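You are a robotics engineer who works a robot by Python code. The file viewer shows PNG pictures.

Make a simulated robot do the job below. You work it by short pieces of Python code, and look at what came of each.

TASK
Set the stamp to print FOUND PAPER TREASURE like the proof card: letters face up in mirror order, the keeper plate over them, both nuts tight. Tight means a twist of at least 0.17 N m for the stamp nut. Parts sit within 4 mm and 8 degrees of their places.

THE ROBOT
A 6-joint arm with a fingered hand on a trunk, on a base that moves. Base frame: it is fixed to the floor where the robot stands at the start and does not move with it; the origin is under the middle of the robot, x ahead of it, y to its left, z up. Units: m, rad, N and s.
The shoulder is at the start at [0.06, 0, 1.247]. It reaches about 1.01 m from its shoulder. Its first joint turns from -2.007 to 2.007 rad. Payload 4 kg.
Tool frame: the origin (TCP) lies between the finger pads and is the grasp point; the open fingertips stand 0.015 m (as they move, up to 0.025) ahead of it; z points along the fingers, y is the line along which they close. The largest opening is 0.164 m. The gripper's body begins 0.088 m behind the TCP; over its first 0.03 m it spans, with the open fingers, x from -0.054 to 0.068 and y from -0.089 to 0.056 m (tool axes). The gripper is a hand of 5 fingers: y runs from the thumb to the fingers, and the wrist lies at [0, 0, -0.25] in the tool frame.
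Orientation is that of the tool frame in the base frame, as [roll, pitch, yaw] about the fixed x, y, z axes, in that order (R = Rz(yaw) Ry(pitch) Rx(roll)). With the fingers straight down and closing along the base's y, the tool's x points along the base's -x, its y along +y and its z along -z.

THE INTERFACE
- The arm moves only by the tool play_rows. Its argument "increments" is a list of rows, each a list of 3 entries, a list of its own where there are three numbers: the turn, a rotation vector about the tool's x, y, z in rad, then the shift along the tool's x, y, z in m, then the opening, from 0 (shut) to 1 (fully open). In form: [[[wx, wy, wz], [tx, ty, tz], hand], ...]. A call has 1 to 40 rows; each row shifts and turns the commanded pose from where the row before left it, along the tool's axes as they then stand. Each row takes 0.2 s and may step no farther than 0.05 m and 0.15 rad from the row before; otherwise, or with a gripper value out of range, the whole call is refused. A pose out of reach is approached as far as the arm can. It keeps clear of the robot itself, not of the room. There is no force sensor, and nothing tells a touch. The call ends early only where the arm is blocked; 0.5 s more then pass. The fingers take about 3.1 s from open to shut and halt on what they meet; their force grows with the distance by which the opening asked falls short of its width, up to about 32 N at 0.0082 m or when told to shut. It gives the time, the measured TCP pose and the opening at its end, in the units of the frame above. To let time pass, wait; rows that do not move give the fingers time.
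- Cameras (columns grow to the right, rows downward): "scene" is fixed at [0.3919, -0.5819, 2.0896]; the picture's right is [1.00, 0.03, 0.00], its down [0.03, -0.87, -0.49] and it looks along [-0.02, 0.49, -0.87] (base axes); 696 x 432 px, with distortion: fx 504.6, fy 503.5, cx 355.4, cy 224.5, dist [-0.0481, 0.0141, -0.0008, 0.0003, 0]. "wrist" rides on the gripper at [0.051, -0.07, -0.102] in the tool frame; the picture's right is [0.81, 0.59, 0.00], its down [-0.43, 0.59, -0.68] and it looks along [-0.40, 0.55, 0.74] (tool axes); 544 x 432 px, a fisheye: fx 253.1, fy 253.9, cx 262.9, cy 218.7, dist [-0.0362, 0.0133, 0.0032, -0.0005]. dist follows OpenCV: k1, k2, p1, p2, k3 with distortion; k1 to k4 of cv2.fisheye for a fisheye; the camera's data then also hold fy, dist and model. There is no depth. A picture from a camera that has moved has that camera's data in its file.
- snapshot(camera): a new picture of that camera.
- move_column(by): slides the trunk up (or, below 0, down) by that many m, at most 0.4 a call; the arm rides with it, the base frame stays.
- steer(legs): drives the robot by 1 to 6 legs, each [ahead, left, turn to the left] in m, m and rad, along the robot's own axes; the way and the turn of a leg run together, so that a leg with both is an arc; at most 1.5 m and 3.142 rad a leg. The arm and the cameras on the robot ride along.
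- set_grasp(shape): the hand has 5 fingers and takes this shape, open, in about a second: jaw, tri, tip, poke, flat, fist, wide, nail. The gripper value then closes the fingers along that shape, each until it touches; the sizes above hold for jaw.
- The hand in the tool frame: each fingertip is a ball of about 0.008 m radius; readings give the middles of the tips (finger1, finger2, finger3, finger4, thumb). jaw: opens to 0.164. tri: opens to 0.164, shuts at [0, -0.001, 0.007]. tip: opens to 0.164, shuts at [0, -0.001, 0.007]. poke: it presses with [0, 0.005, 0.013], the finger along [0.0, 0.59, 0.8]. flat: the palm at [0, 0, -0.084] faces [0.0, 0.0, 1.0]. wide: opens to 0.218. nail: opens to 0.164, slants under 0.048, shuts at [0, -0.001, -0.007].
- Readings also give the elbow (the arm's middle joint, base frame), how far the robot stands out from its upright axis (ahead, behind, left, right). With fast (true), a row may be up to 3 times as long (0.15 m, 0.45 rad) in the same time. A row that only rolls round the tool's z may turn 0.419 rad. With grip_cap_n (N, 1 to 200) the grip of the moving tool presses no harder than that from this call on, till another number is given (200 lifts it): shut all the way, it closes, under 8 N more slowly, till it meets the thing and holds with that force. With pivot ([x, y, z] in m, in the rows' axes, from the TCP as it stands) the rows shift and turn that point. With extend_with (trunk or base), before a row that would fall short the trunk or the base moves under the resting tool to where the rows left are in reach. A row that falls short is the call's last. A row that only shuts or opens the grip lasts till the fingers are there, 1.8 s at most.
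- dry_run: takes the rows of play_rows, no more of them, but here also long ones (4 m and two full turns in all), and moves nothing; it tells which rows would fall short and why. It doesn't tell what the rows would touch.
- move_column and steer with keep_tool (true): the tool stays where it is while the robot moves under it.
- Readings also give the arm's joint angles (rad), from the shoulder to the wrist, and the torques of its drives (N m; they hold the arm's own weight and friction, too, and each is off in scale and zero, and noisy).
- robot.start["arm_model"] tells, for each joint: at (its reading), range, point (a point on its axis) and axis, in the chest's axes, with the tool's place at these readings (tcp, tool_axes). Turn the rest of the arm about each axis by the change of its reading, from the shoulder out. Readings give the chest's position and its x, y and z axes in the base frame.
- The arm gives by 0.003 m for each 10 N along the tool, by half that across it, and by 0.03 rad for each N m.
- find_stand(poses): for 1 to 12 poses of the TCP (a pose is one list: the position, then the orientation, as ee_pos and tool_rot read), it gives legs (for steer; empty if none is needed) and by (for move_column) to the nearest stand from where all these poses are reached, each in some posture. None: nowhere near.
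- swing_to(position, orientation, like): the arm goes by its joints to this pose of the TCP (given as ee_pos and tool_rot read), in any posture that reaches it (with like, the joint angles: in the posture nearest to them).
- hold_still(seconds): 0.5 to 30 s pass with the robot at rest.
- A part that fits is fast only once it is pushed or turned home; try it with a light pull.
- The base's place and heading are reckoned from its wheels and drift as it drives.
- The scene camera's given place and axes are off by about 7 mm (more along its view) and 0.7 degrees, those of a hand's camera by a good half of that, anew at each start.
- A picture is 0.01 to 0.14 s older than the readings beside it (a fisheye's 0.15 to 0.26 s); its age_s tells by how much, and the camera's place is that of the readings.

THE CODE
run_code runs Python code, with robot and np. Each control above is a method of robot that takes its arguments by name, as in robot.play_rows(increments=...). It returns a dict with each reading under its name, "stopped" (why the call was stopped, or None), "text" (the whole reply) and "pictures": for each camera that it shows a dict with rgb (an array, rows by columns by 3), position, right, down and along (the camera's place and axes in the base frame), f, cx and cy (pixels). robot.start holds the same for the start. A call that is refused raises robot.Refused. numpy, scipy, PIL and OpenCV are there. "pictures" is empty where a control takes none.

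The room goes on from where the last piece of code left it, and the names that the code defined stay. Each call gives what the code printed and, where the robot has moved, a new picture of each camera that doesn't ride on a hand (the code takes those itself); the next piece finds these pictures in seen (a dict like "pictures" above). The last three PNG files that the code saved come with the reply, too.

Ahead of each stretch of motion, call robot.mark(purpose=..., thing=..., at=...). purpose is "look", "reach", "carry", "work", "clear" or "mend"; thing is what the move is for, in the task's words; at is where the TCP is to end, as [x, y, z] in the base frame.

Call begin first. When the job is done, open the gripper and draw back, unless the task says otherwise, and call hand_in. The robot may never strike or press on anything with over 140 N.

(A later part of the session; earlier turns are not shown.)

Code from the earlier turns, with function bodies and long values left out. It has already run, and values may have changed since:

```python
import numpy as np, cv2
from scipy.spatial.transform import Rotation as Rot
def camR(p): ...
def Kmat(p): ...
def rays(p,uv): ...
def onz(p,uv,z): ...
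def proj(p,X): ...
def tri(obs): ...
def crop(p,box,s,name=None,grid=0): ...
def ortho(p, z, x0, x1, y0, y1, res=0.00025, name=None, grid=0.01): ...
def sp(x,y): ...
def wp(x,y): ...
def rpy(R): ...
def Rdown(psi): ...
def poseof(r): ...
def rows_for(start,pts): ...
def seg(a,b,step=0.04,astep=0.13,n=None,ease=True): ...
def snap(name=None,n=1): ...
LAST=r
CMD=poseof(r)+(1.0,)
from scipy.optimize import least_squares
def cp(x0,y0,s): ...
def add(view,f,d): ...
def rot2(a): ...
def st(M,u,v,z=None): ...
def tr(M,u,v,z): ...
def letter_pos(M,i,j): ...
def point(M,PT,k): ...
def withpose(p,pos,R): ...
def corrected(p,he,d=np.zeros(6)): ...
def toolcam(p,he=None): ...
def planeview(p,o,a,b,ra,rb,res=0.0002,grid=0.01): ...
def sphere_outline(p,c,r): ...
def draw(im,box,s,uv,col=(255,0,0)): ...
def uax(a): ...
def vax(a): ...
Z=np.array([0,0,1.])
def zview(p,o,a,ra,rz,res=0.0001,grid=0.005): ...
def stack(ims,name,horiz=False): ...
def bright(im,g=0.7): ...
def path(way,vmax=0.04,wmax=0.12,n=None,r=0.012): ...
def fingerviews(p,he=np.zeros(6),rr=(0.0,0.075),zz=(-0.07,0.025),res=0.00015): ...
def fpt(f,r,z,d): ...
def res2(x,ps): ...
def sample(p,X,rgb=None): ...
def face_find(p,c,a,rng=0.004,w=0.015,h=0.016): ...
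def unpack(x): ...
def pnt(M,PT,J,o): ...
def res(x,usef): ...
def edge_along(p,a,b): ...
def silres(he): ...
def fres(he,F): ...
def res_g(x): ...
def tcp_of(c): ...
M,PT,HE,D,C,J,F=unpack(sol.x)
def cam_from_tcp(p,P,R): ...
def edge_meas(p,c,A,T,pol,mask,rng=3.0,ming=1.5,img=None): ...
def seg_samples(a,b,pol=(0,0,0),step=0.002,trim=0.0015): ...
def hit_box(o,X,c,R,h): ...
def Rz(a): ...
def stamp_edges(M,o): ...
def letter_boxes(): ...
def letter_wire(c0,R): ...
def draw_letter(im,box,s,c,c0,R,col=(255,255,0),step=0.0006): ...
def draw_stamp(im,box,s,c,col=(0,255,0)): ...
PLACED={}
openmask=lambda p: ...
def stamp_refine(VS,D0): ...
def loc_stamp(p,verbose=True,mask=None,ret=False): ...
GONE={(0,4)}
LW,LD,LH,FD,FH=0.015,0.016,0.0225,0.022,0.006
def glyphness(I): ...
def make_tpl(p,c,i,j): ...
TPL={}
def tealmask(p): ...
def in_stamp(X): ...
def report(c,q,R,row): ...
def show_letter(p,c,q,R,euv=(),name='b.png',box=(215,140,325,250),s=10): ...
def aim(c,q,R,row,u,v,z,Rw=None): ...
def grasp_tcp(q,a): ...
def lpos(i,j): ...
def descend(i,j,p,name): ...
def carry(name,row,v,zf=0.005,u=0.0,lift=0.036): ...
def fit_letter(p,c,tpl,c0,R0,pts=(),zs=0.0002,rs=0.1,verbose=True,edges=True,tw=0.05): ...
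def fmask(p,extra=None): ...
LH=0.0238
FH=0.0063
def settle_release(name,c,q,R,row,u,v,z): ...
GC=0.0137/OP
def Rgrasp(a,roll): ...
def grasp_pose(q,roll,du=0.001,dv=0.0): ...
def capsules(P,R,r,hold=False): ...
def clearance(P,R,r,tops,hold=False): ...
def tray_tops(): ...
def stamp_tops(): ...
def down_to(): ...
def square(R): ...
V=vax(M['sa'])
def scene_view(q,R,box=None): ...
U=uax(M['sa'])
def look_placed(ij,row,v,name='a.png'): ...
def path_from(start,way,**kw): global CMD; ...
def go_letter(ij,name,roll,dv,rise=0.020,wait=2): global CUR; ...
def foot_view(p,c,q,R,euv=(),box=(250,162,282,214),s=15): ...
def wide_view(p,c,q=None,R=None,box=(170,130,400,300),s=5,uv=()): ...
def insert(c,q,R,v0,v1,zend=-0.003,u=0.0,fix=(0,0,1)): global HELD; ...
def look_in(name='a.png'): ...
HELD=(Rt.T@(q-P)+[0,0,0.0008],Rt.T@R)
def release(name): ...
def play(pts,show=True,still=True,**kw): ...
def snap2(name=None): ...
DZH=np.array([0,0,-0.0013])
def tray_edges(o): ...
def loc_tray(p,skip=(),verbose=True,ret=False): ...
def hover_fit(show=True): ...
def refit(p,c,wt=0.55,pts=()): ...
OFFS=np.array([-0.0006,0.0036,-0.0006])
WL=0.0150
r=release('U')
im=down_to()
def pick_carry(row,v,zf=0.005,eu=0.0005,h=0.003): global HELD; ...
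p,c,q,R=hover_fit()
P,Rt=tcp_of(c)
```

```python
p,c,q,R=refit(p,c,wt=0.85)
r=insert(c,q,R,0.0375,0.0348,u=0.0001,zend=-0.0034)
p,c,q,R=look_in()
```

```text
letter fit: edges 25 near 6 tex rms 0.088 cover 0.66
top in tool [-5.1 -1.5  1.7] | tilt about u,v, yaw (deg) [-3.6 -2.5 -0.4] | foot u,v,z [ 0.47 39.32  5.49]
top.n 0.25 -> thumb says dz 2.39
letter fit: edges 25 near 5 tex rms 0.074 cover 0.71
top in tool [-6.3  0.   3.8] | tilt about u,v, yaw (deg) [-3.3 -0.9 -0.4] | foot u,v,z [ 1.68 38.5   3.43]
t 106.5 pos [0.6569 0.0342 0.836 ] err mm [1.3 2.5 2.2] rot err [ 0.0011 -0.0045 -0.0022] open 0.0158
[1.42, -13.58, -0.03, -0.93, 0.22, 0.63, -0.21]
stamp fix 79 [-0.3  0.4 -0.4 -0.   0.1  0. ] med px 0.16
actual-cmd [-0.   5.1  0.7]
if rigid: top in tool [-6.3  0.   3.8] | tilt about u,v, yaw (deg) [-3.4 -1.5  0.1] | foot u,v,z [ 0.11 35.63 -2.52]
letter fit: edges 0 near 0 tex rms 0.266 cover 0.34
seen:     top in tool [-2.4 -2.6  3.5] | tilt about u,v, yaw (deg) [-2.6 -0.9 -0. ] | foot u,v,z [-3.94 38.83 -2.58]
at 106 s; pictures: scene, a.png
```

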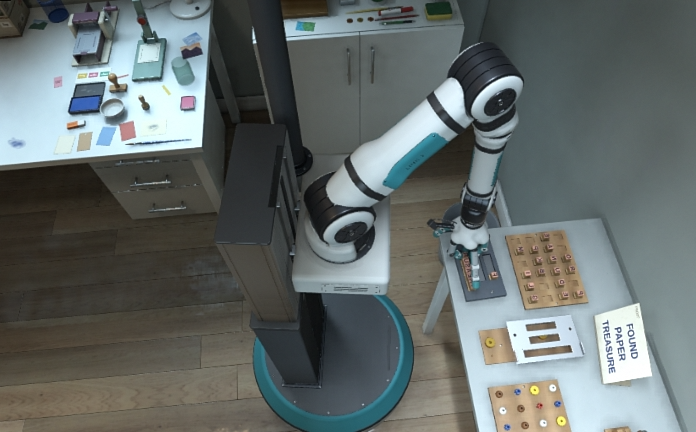

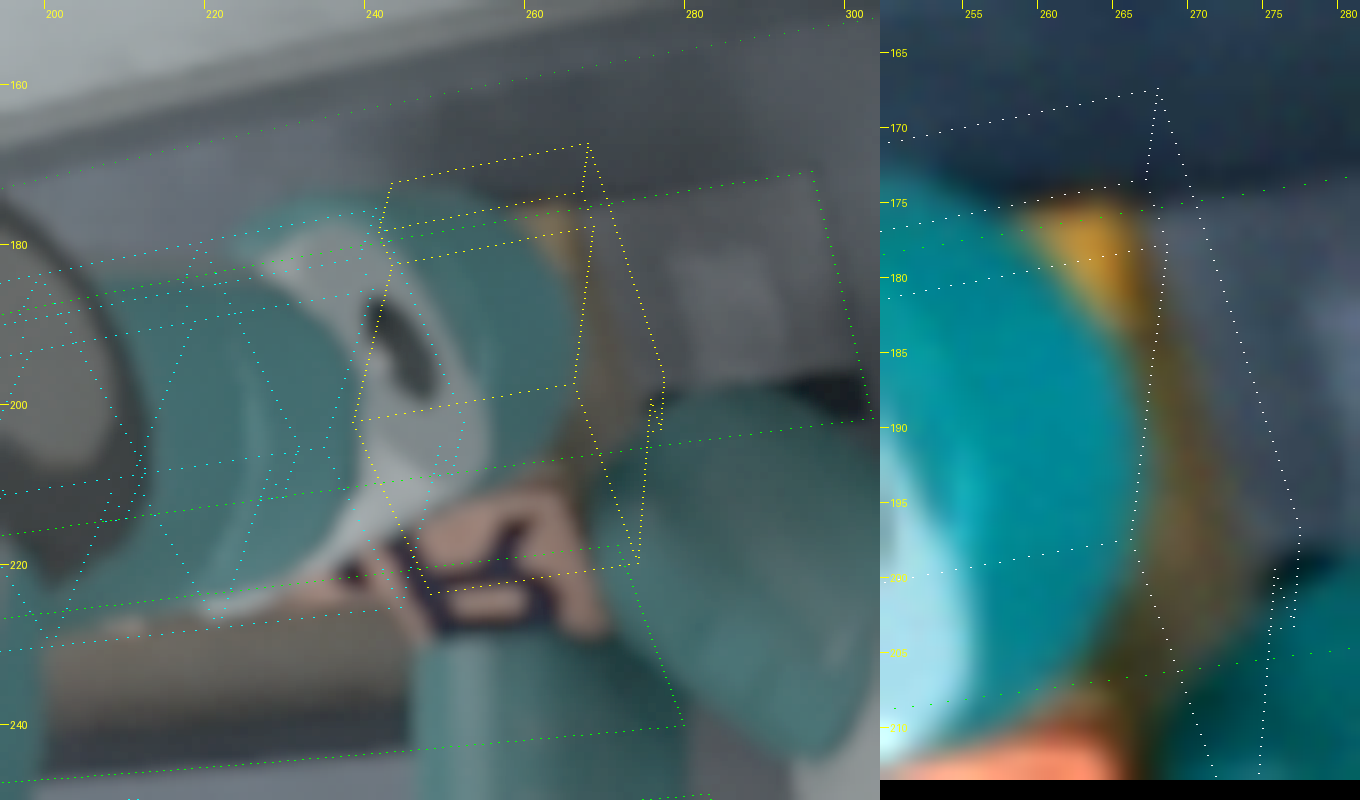

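```python
P,Rt=tcp_of(c); print((in_stamp(onz(c,[(265.0,175.0)],M['sz'])[0])+[M['sp'],0,0])*1e3)
R0=Rz(M['sa'])@Rot.from_rotvec(np.radians([-3,8,0])).as_matrix()
c0=onz(c,[(253.5,221.5)],(P+Rt@[0,0,0.002])[2])[0]
q,R,_=fit_letter(p,c,TPL[CUR['ij']],c0,R0,pts=[((-FD/2,LW/2,-LH),(265.0,175.0))],edges=False,zs=0.001,rs=0.1); report(c,q,R,2)
print('corner',((in_stamp(q+R@[-FD/2,LW/2,-LH])+[M['sp'],0,0])*1e3).round(1))
stack([wide_view(p,c,q,R,(195,150,305,250),8),foot_view(p,c,q,R)],'b.png',True)
b=CMD[0].copy(); Rc_=CMD[1]; HELD=(Rt.T@(q-P),Rt.T@R)
robot.mark(purpose='mend',thing='letter R',at=list(b+0.0013*U))
r=play([(b+0.0022*Z+0.0004*U,Rc_,GC),(b+0.002*Z+0.0014*U,Rc_,GC),(b+0.0*Z+0.0014*U,Rc_,GC),(b-0.0005*Z+0.001*U-0.0005*V,Rc_,GC)]); print(r['joint torques'])
p,c,q,R=look_in()
```

```text
[-12.15558901  44.11067629   0.        ]
letter fit: edges 0 near 0 tex rms 0.089 cover 0.74
top in tool [-7.2  2.1  2.8] | tilt about u,v, yaw (deg) [-2.6  7.7 -2.5] | foot u,v,z [-1.47 36.08 -1.31]
corner [-12.1  44.1  -0.2]
t 108.0 pos [0.6584 0.0331 0.8343] err mm [1.7 1.8 1. ] rot err [ 0.0001 -0.0028 -0.0025] open 0.0157
[1.94, -13.86, 0.23, -1.89, -0.03, 0.65, -0.15]
stamp fix 87 [-0.1 -0.2 -0.1 -0.1  0.   0.1] med px 0.19
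actual-cmd [0.6 4.4 0.6]
if rigid: top in tool [-7.2  2.1  2.8] | tilt about u,v, yaw (deg) [-2.6  7.8 -2.5] | foot u,v,z [-0.07 34.78 -1.84]
letter fit: edges 0 near 0 tex rms 0.082 cover 0.78
seen:     top in tool [-7.2  2.   2.8] | tilt about u,v, yaw (deg) [-2.5  8.3 -1.7] | foot u,v,z [-0.43 34.77 -1.8 ]
at 108 s; pictures: scene, b.png, a.png
```

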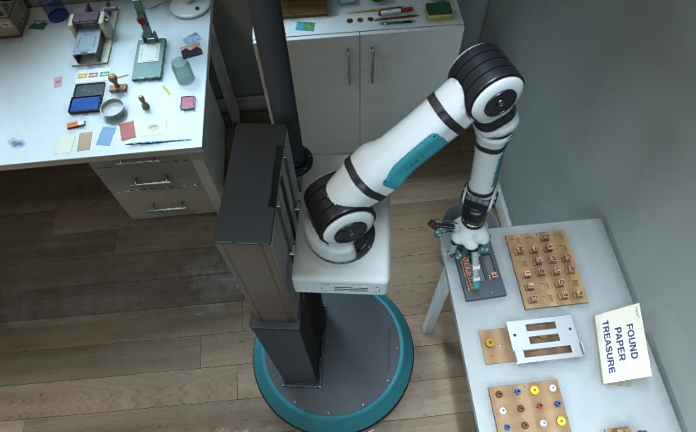

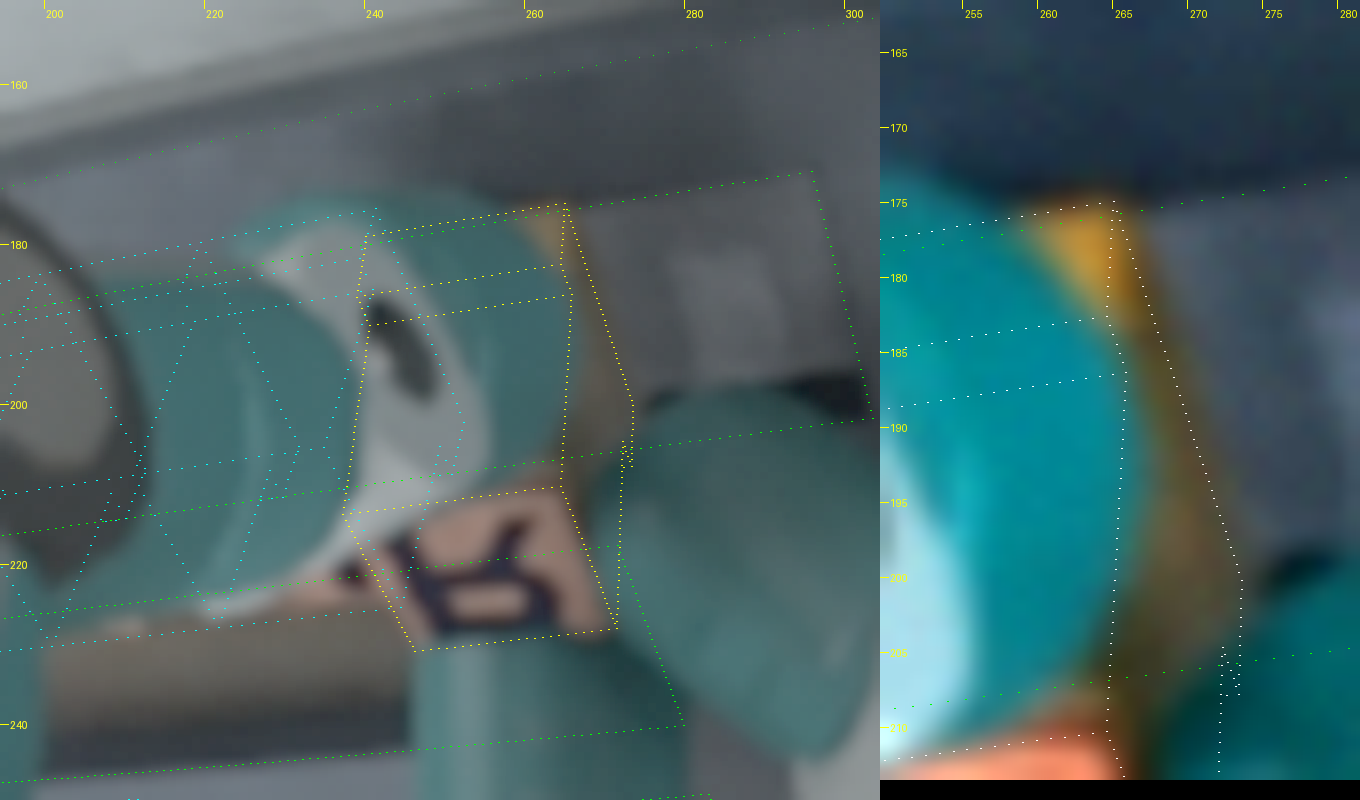

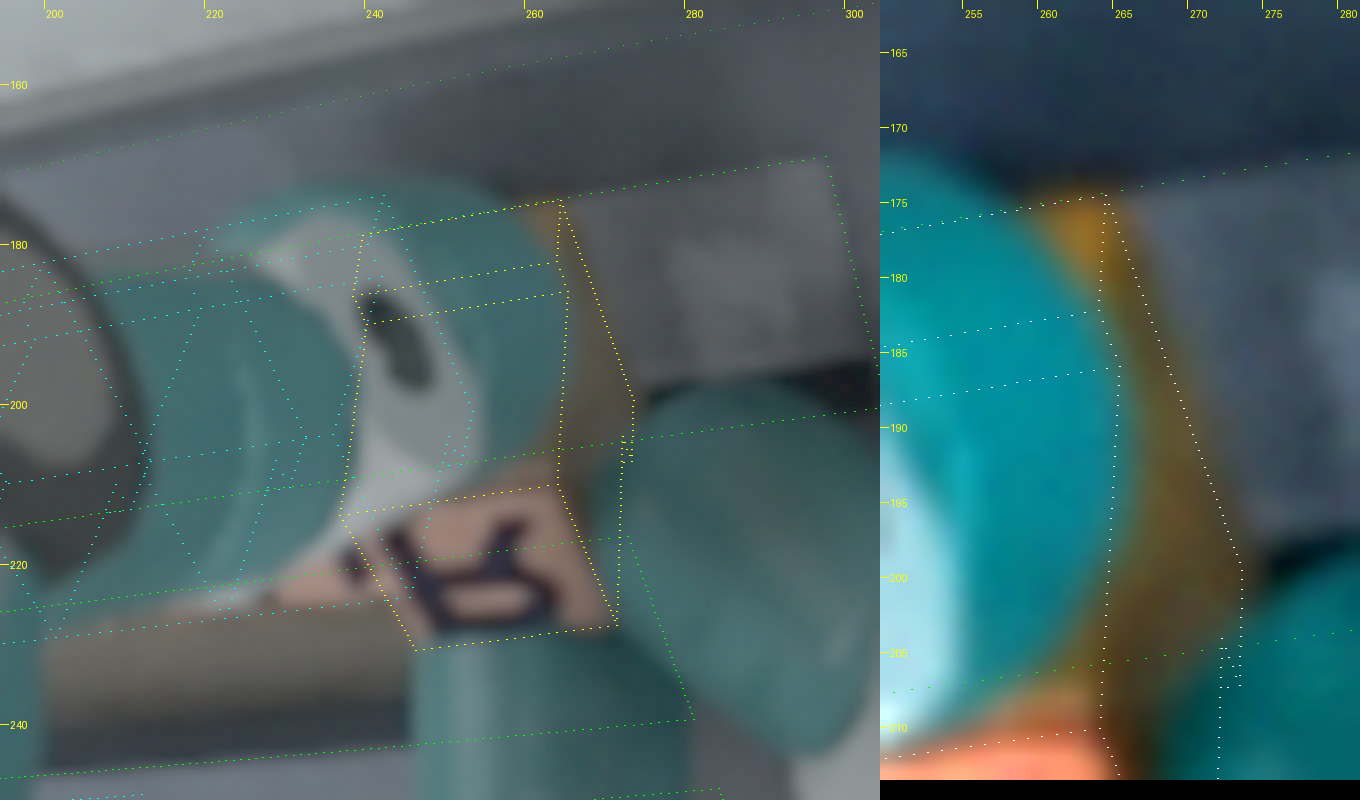

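```python
Rw=Rz(np.radians(2.0))@R; ft,w=report(c,q,R,2)
W=[aim(c,q,R,2,ft[0]+0.0005,0.0356,ft[2]+0.0022,Rw),aim(c,q,R,2,ft[0]+0.0018,0.0356,ft[2]+0.002,Rw),aim(c,q,R,2,ft[0]+0.0017,0.0354,ft[2]-0.0002,Rw),aim(c,q,R,2,ft[0]+0.0012,0.0350,ft[2]-0.0018,Rw)]
P,Rt=tcp_of(c); HELD=(Rt.T@(q-P),Rt.T@R)
robot.mark(purpose='mend',thing='letter R',at=list(W[-1][0]))
r=play([a+(GC,) for a in W]); print(r['joint torques'])
p,c,q,R=look_in()
```

```text
top in tool [-7.2  2.   2.8] | tilt about u,v, yaw (deg) [-2.5  8.3 -1.7] | foot u,v,z [-0.43 34.77 -1.8 ]
t 109.5 pos [0.659  0.0332 0.8323] err mm [1.5 1.5 0.8] rot err [-0.0012 -0.0025 -0.0005] open 0.0157
[1.54, -15.89, 0.0, -2.58, -0.01, 0.45, -0.18]
stamp fix 87 [-1.7  1.7 -0.7  0.   0.1  0. ] med px 0.19
actual-cmd [-0.2  4.1 -0.3]
if rigid: top in tool [-7.2  2.   2.8] | tilt about u,v, yaw (deg) [-2.7  8.4  0.3] | foot u,v,z [-0.06 34.88 -4.52]
letter fit: edges 0 near 0 tex rms 0.083 cover 0.79
seen:     top in tool [-6.7 -0.5  2.9] | tilt about u,v, yaw (deg) [-2.3  6.6  0.6] | foot u,v,z [-1.77 34.51 -4.62]
at 109 s; pictures: scene, a.png
```

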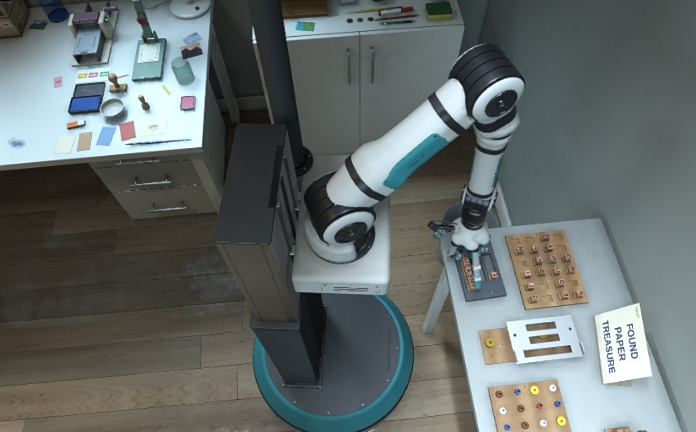

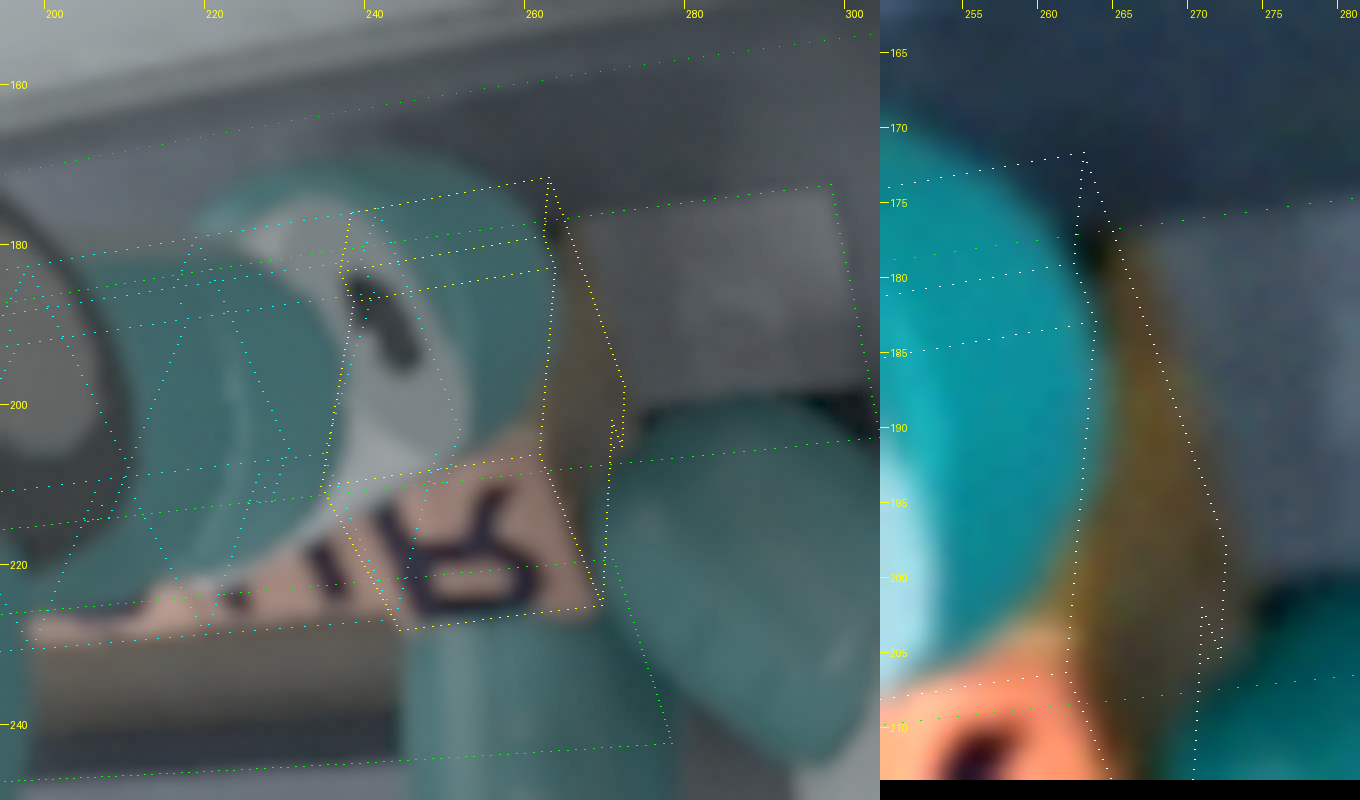

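```python
PLACED[(2,6)]=-M['L8']/2+WL*6.5
r=release('R'); print(r['t'],r['opening'],r['fingertips'])
go_letter((1,0),'E',7.5,0.0,wait=0)
im=down_to(); 
stack([im,crop(CUR['hover'][0],(0,0,544,432),1.27)],'a.png',True)
```

```text
111.0 0.0229 [[0.1069, -0.0357, -0.006], [0.0104, 0.0155, 0.0057], [-0.012, 0.0162, 0.0072], [-0.1084, -0.0345, -0.0056], [-0.0001, -0.0192, 0.0074]]
clearance [('f3', (1, 0), 1.8)]
t 114.0 pos [0.8964 0.1048 0.8535] err mm [ 1.6 -0.4  0. ] rot err [-0.0033 -0.0008  0.0006] open 0.0231
tray fix 4 64 [-1.  -0.3  0.8  0.1  0.1 -0.8] med 0.22
actual-cmd [0.1 1.8 0.1] move [  0.2   0.8 -23. ]
t 115.4 pos [0.8951 0.1084 0.8305] err mm [ 0.1  2.3 -0. ] rot err [-0.0033 -0.0008  0.0006] open 0.0231
tray fix 4 63 [-0.9  1.  -0.5  0.7  0.3 -0.7] med 0.16
letter from pinch u,v,z [ 1.2 -2.3  3.9] 0.8 0.02
at 115 s; pictures: scene, a.png
```

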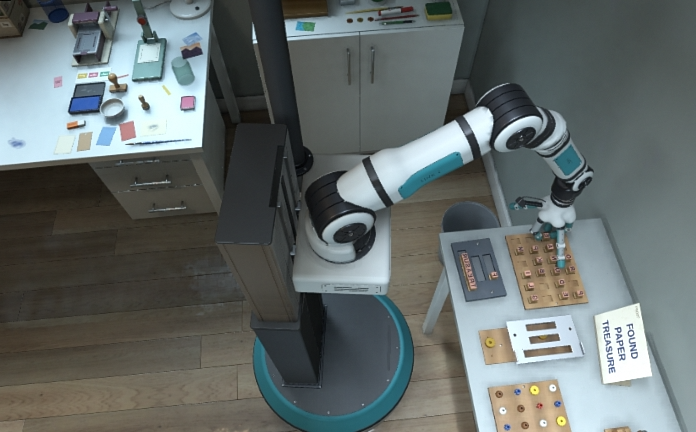

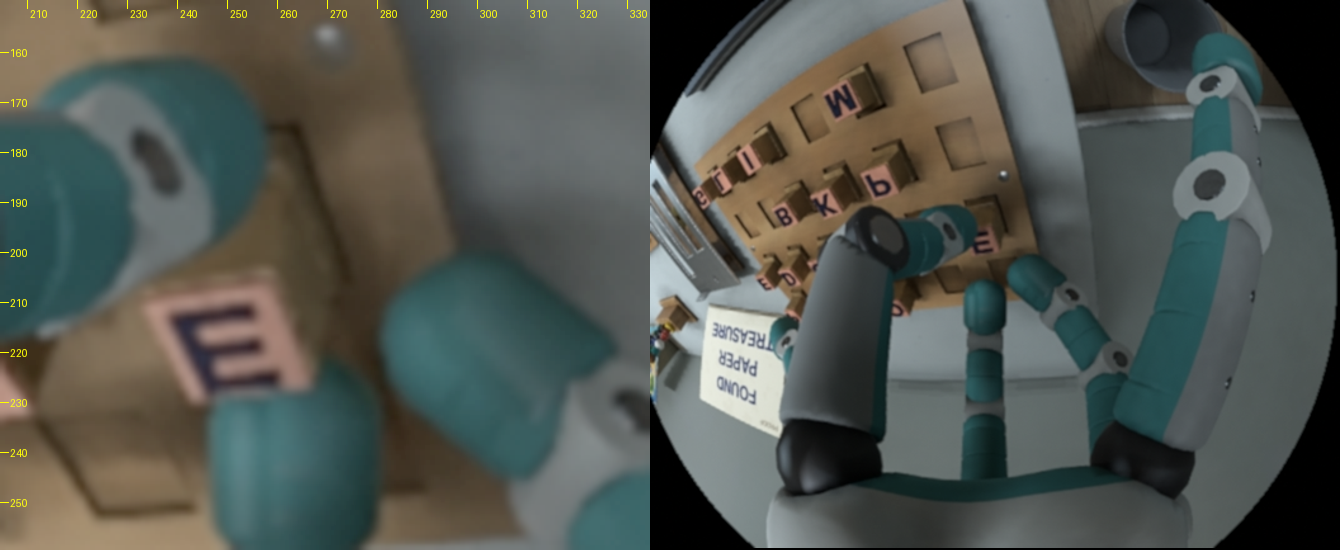

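```python
pick_carry(2,0.0540)
p,c,q,R=hover_fit()
P,Rt=tcp_of(c); print(clearance(P-Z*(in_stamp(q-R[:,2]*LH)[2]+0.004),Rt,0.0165,stamp_tops(),True))
```

```text
grip 116.5 0.0194 [[0.1064, -0.0334, -0.0053], [0.0068, 0.0052, 0.0022], [-0.0077, 0.013, 0.0054], [-0.1054, -0.0338, -0.0044], [-0.0001, -0.0112, 0.0027]]
t 120.6 pos [0.6538 0.0496 0.8429] err mm [-0.1  0.   2.2] rot err [ 0.0041 -0.0037 -0.0023] open 0.0187
[[0.0886, -0.0288, 0.0041], [0.0066, 0.0098, 0.0035], [-0.0076, 0.0117, 0.0054], [-0.0886, -0.0285, 0.005], [0.0005, -0.0127, 0.0042]] [1.51, -16.1, -0.48, -3.19, 0.09, 0.18, -0.17]
stamp fix 65 [-0.9  1.4 -0.4  0.   0.   0. ] med px 0.19
actual-cmd [-1.5  3.5  0.9] expected top in tool [-6.3  0.3  1.8] open 0.0187
letter fit: edges 26 near 6 tex rms 0.089 cover 0.72
top in tool [-5.1 -1.1  1.7] | tilt about u,v, yaw (deg) [-1.7 -2.5 -0.1] | foot u,v,z [-1.16 54.1   6.49]
top.n 0.64 -> thumb says dz 1.89
letter fit: edges 26 near 6 tex rms 0.078 cover 0.73
top in tool [-5.8 -0.3  2.8] | tilt about u,v, yaw (deg) [-1.4 -2.  -0. ] | foot u,v,z [-0.45 53.72  5.43]
[('f4', (2, 1), 2.3), ('f4', (2, 2), 2.4)]
at 121 s; pictures: scene, a.png
```

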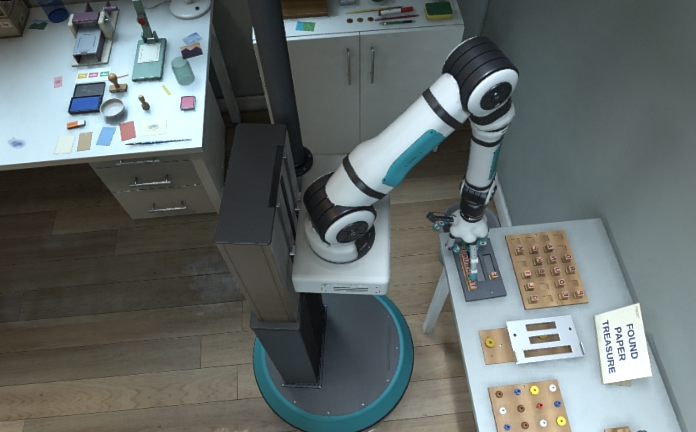

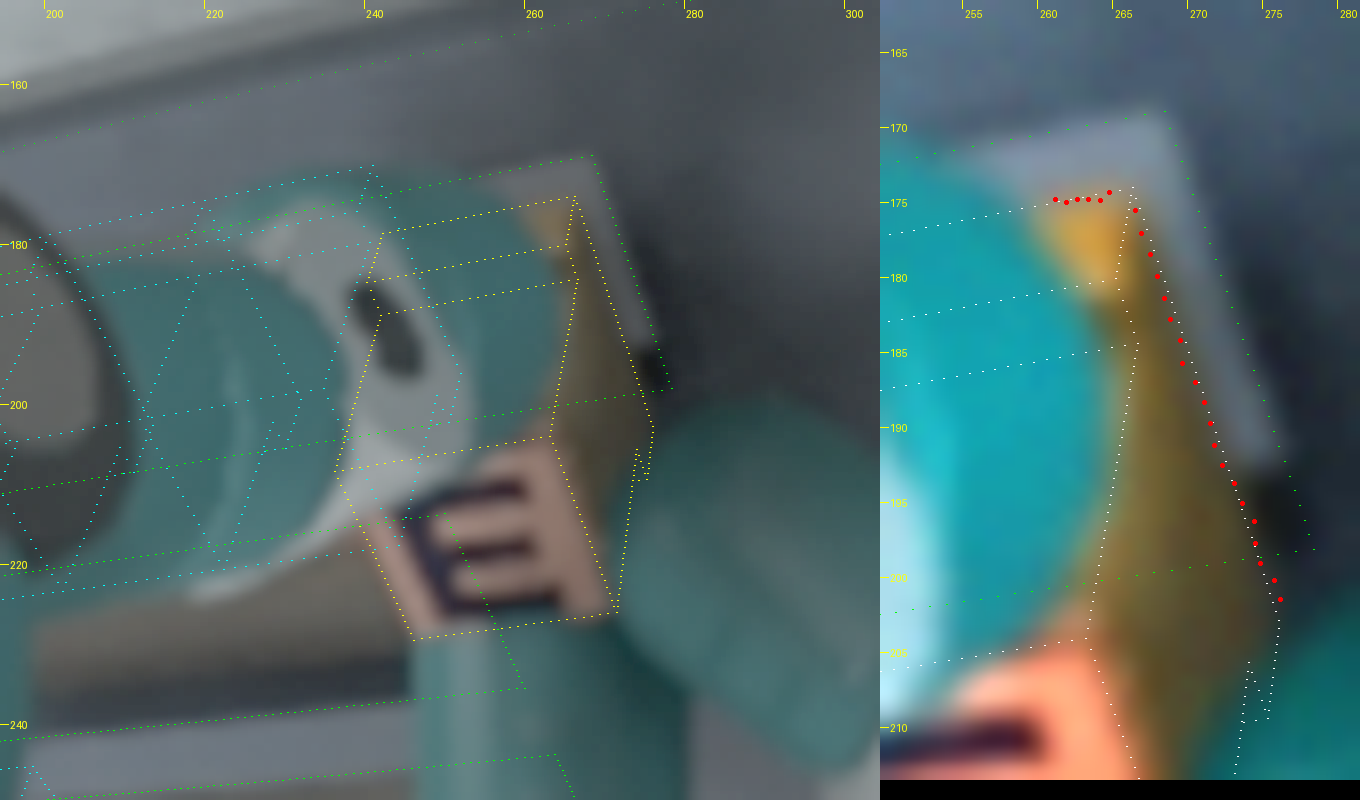

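```python
r=insert(c,q,R,0.0524,0.0526,u=0.0004,zend=-0.0036)
p,c,q,R=look_in()
```

```text
t 122.1 pos [0.6563 0.0504 0.8313] err mm [ 1.4  1.7 -0.3] rot err [ 0.0022 -0.0024 -0.0033] open 0.0181
[1.01, -16.48, -0.3, -4.12, 0.11, -0.02, -0.23]
stamp fix 62 [-0.7  1.1 -0.1  0.1 -0.  -0. ] med px 0.17
actual-cmd [-0.6  3.5 -1. ]
if rigid: top in tool [-5.8 -0.3  2.8] | tilt about u,v, yaw (deg) [-1.4 -1.9  0.1] | foot u,v,z [ 1.32 52.39 -5.46]
letter fit: edges 0 near 0 tex rms 0.068 cover 0.74
seen:     top in tool [-5.9 -0.4  2.8] | tilt about u,v, yaw (deg) [-0.8 -0.9  0.2] | foot u,v,z [ 0.92 52.56 -5.5 ]
at 122 s; pictures: scene, a.png
```

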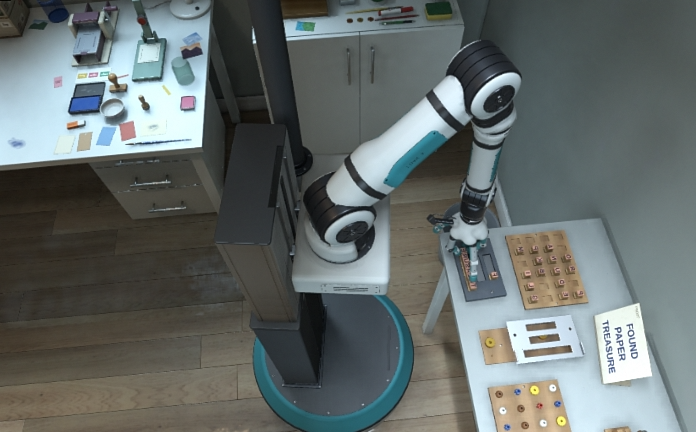

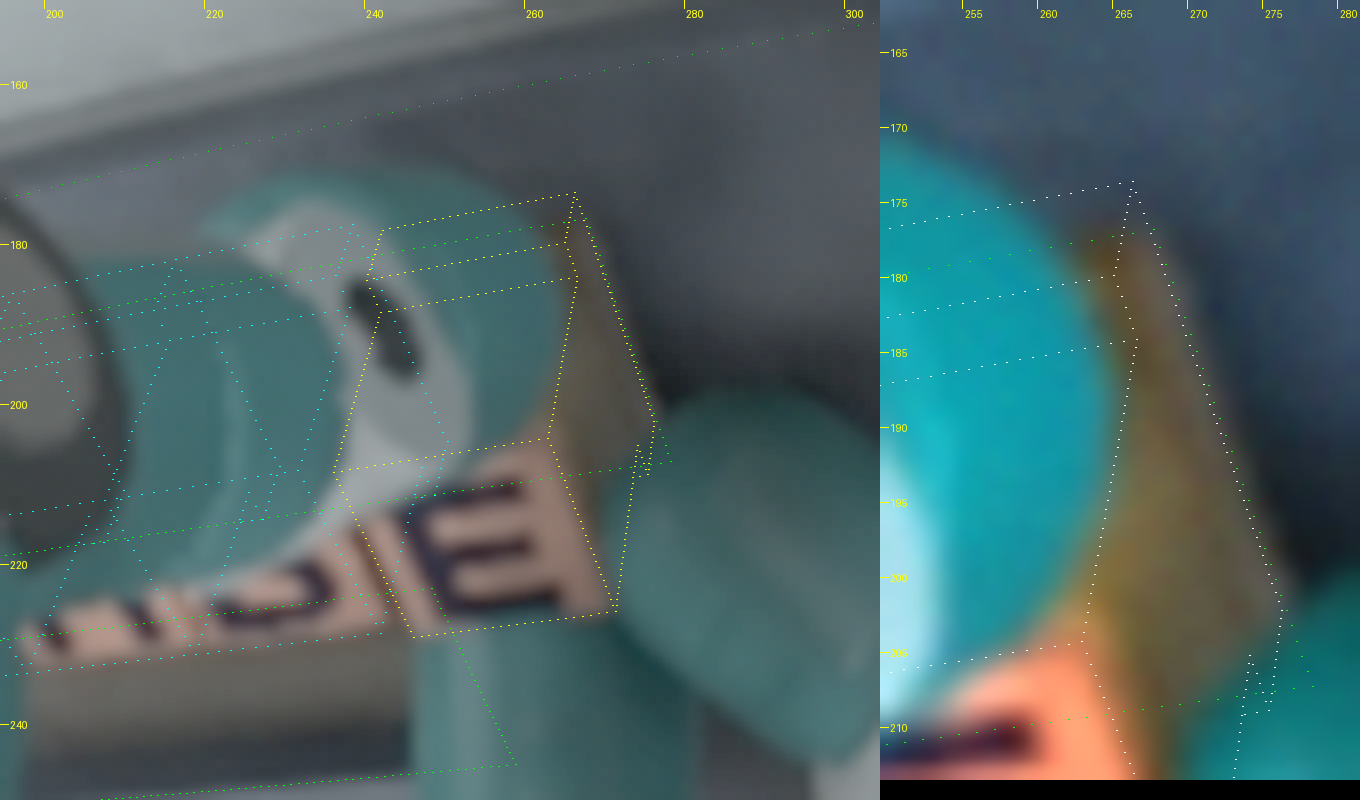

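```python
PLACED[(2,7)]=0.0526
r=release('E'); go_letter((0,5),'P',0,0,wait=0); im=down_to()
stack([im,crop(CUR['hover'][0],(0,0,544,432),1.27)],'a.png',True)
```

```text
clearance [('t', (1, 5), 2.9), ('f3', (0, 5), 1.8)]
t 126.6 pos [ 0.9613 -0.0686  0.8486] err mm [-0.2  0.  -1.9] rot err [ 0.0029  0.0008 -0.0006] open 0.0236
tray fix 6 44 [-0.8  1.3  0.5  1.4 -0.2 -1. ] med 0.18
actual-cmd [-1.5  1.6  0. ] move [  1.8   1.  -19.2]
t 128.2 pos [ 0.9638 -0.0683  0.8322] err mm [ 0.5 -0.7  0.9] rot err [ 0.0029  0.0008 -0.0006] open 0.0227
tray fix 3 38 [-0.8 -0.5 -0.1  0.7 -0.2 -1.6] med 0.26
letter from pinch u,v,z [-5.8  6.1  3.5] 0.06 0.09
at 128 s; pictures: scene, a.png
```

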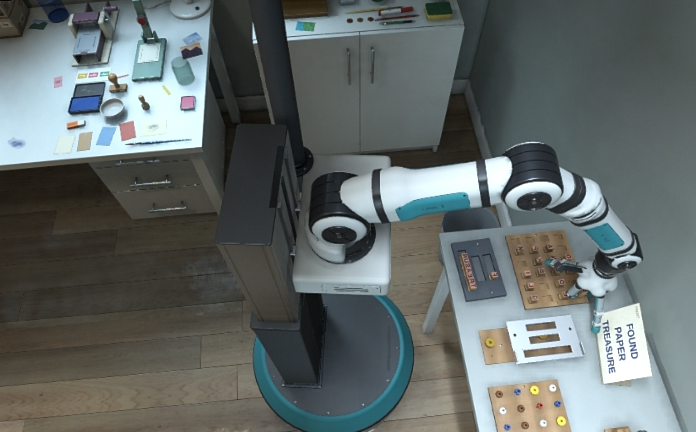

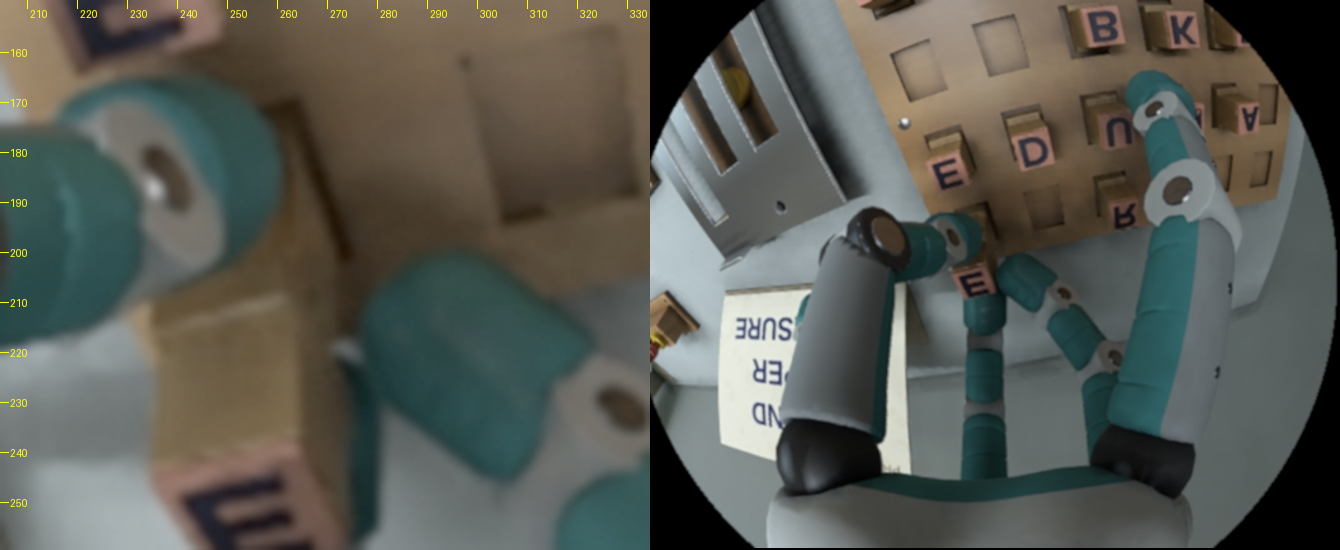

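```python
p=snap('m0',8)
print(LAST['opening'],LAST['fingertips'],LAST['joint torques'],LAST['ee_pos'])
stack([crop(p,(190,140,340,300),6),crop(CUR['hover'][0],(190,140,340,300),6)],'a.png',True)
s=seen['scene']
stack([crop(s,(440,225,620,320),7)],'b.png',True)
stack([crop(p,(0,0,544,432),2)],'c.png',True)
```

```text
0.0227 [[0.1044, -0.0347, -0.0043], [0.0099, 0.0137, 0.0056], [-0.0095, 0.0147, 0.0061], [-0.1042, -0.0341, -0.0023], [-0.0002, -0.0183, 0.006]] [0.99, -24.41, -0.42, -7.43, 0.03, -0.01, -0.07] [0.9638, -0.0683, 0.8322]
at 128 s; pictures: a.png, b.png, c.png
```

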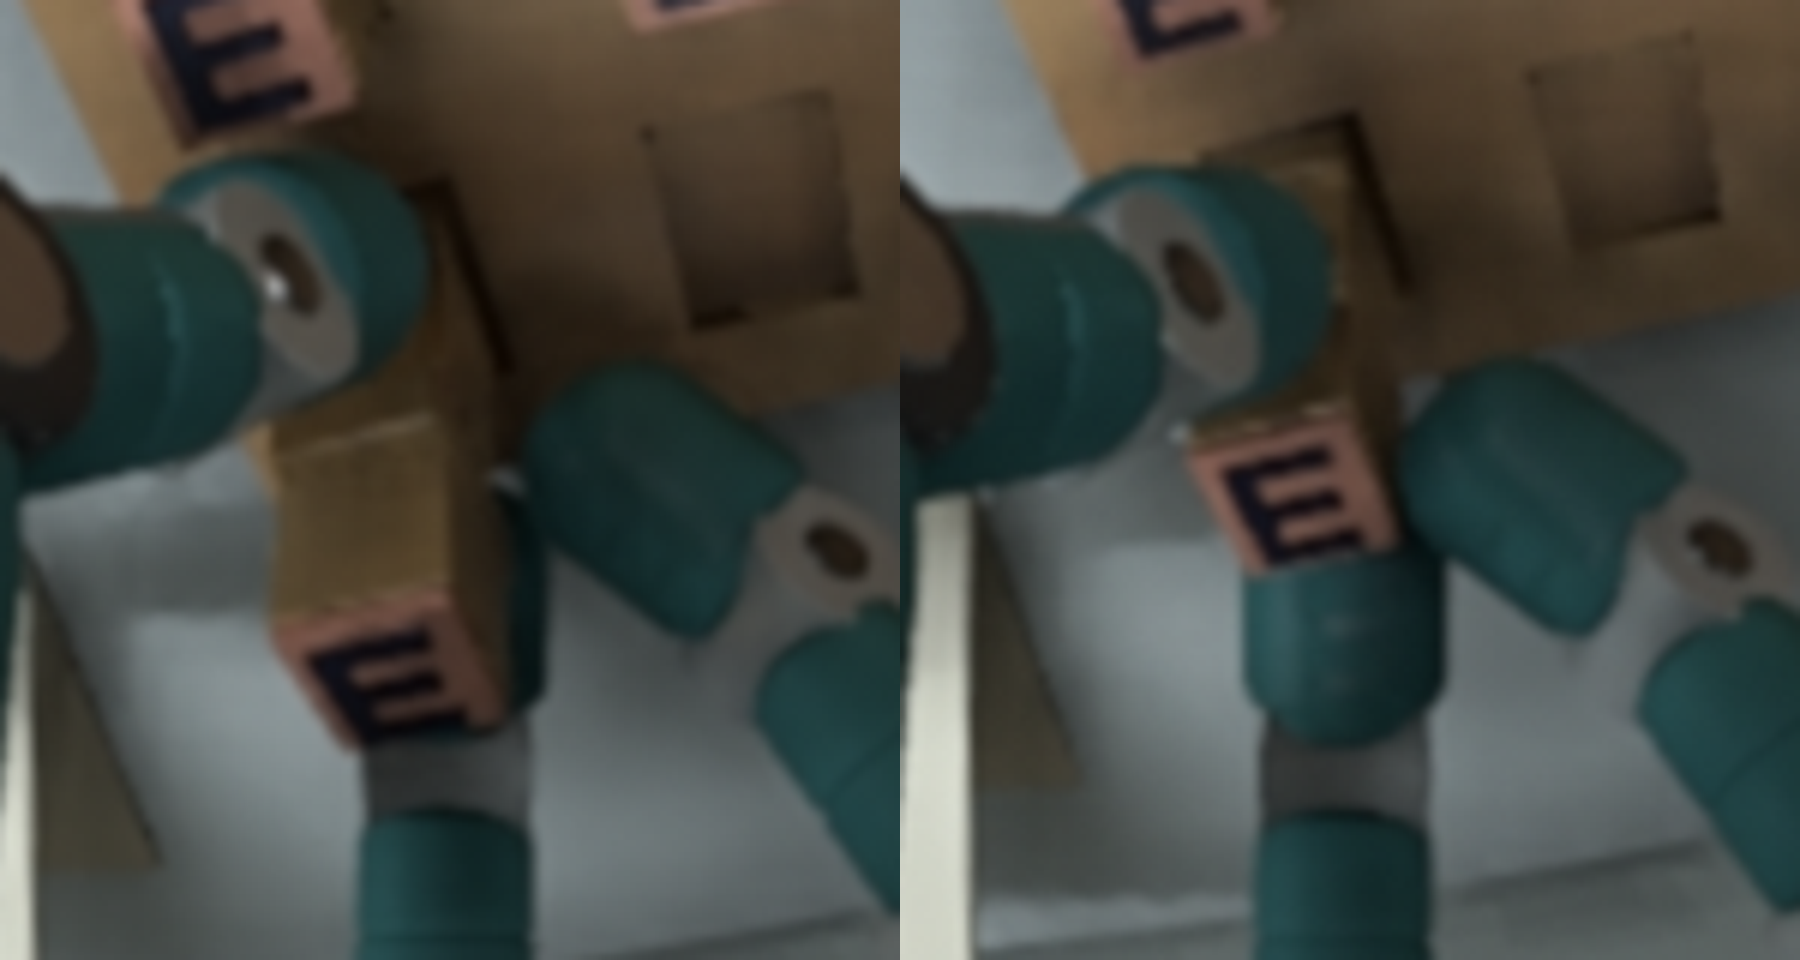

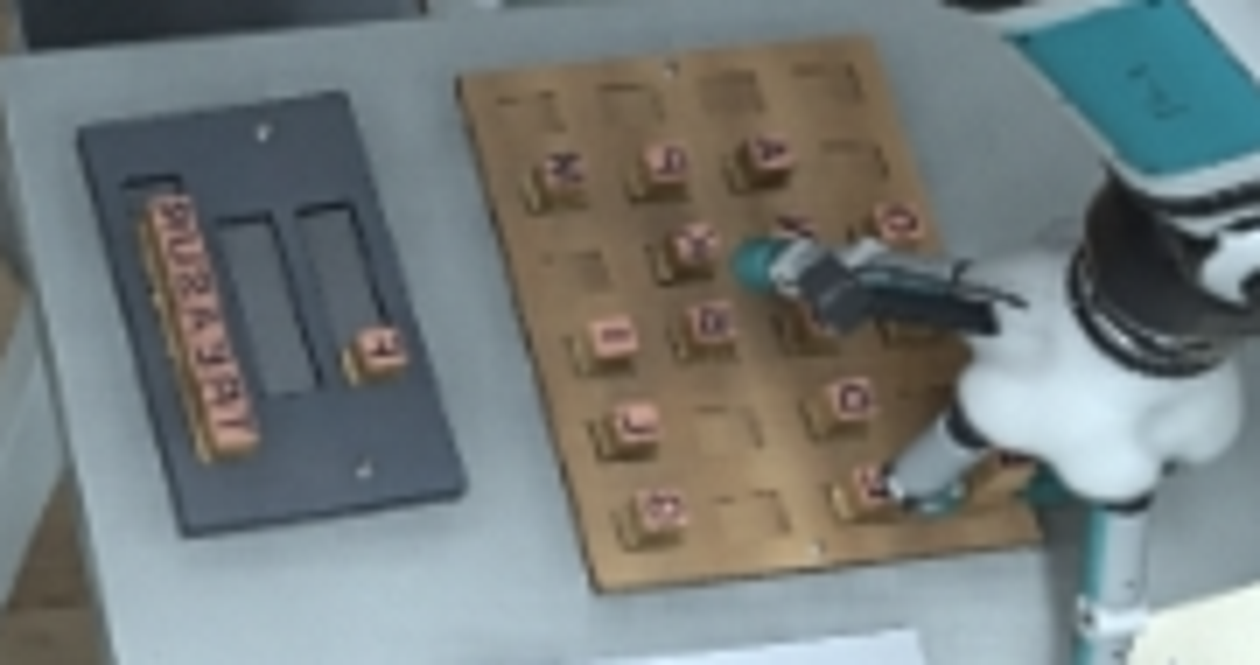

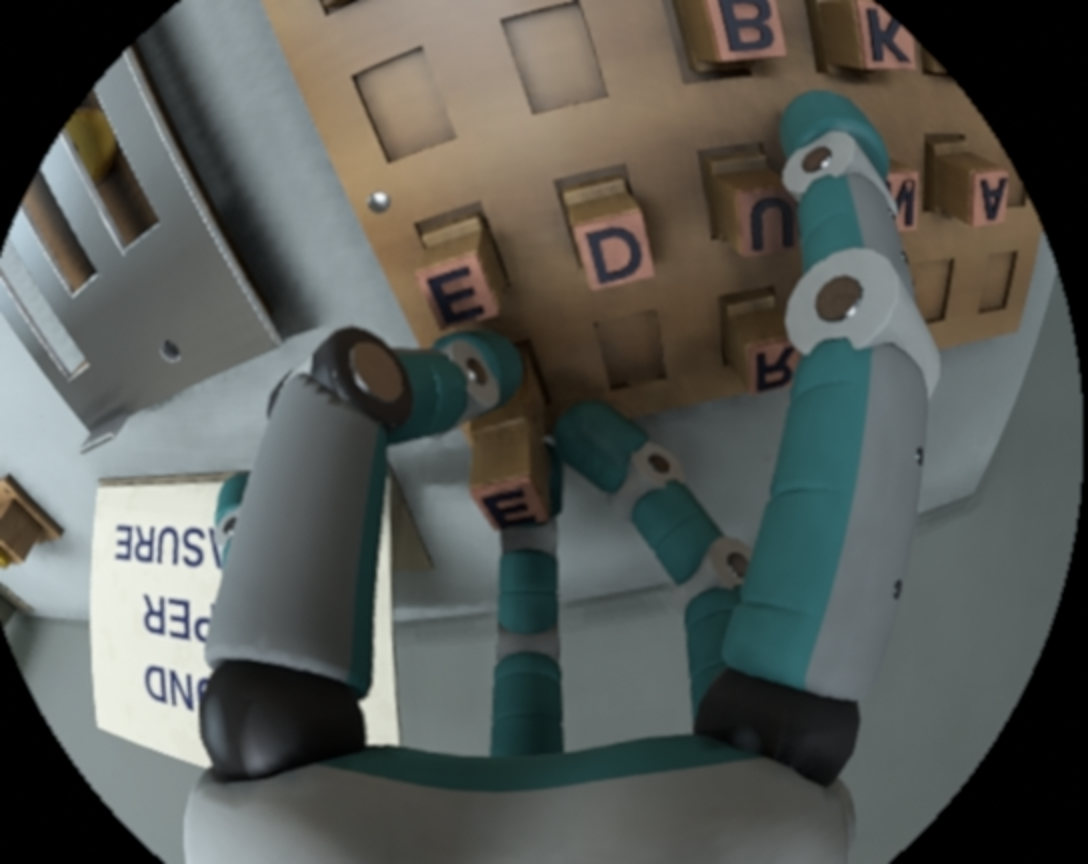

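```python
import os
print(LW,LD,LH,FD,FH, HELD[0])
c=loc_tray(p,skip=[(0,5)]); P,Rt=tcp_of(c); print(P,(P-CMD[0])*1e3)
def in_tray(X,ij=(0,5)):
    d=X-lpos(*ij); return np.array([d@uax(M['ta']),d@vax(M['ta']),d[2]])
print('uax',uax(M['ta']),'vax',vax(M['ta']))
def pnp(c,pts,q0,R0):
    def f(x):
        q=q0+x[:3]; R=Rot.from_rotvec(x[3:]).as_matrix()@R0
        return np.concatenate([proj(c,q+R@np.array(X))[0]-u for X,u in pts]+[x[3:]/0.5])
    s=least_squares(f,np.zeros(6),x_scale=[1e-3]*3+[0.05]*3); x=s.x
    print('res',s.fun.round(1)); return q0+x[:3],Rot.from_rotvec(x[3:]).as_matrix()@R0
px=lambda x,y:np.array([190+x/6-0.5,140+y/6-0.5])
pts=[((-LD/2,-LW/2,0),px(272,627)),((-LD/2,LW/2,0),px(445,590)),((LD/2,LW/2,0),px(505,722)),((LD/2,-LW/2,0),px(345,752)),((-FD/2,-LW/2,-LH+FH),px(275,458)),((-FD/2,LW/2,-LH+FH),px(437,415))]
q,R=pnp(c,pts,lpos(0,5)+LH*Z,Rz(M['ta']))
print('top',in_tray(q)*1e3,'foot',in_tray(q-R[:,2]*LH)*1e3,np.degrees(Rot.from_matrix(Rz(M['ta']).T@R).as_rotvec()))
for t in LAST['fingertips']: print('tip',(in_tray(P+Rt@np.array(t))*1e3).round(1))
box=(205,150,315,280); im=bright(crop(p,box,8,None,10),0.55); draw_letter(im,box,8,c,q,R); draw_letter(im,box,8,c,lpos(0,5),Rz(M['ta']),(0,255,255))
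im2=bright(crop(p,box,8,None,10),0.45)
stack([im,im2],'a.png',True)
```

```text
0.015 0.016 0.0238 0.022 0.0063 [-0.00576439 -0.00032685  0.00278641]
tray fix 3 38 [-0.8 -0.5 -0.1  0.7 -0.2 -1.7] med 0.23
[ 0.9635411  -0.06692391  0.8307838 ] [ 0.26378122  0.71140726 -0.50027645]
uax [0.99032419 0.13877322 0.        ] vax [-0.13877322  0.99032419  0.        ]
res [-0.7  0.4  0.2 -0.1  0.5 -0.7 -0.5 -0.2  0.1  0.2  0.4  0.4  0.  -0.1
  0.1]
top [ 5.0814949  -1.77866564 21.33560599] foot [ 6.22544707 -1.49929627 -2.43524435] [ 0.6212268  -2.76731953  2.14241244]
tip [-66.   91.6   6.8]
tip [10.3 17.8 -3. ]
tip [17.6 -0.2 -3.6]
tip [   1.9 -105.6    4.5]
tip [-16.7  -2.1  -3.6]
at 128 s; pictures: a.png
```

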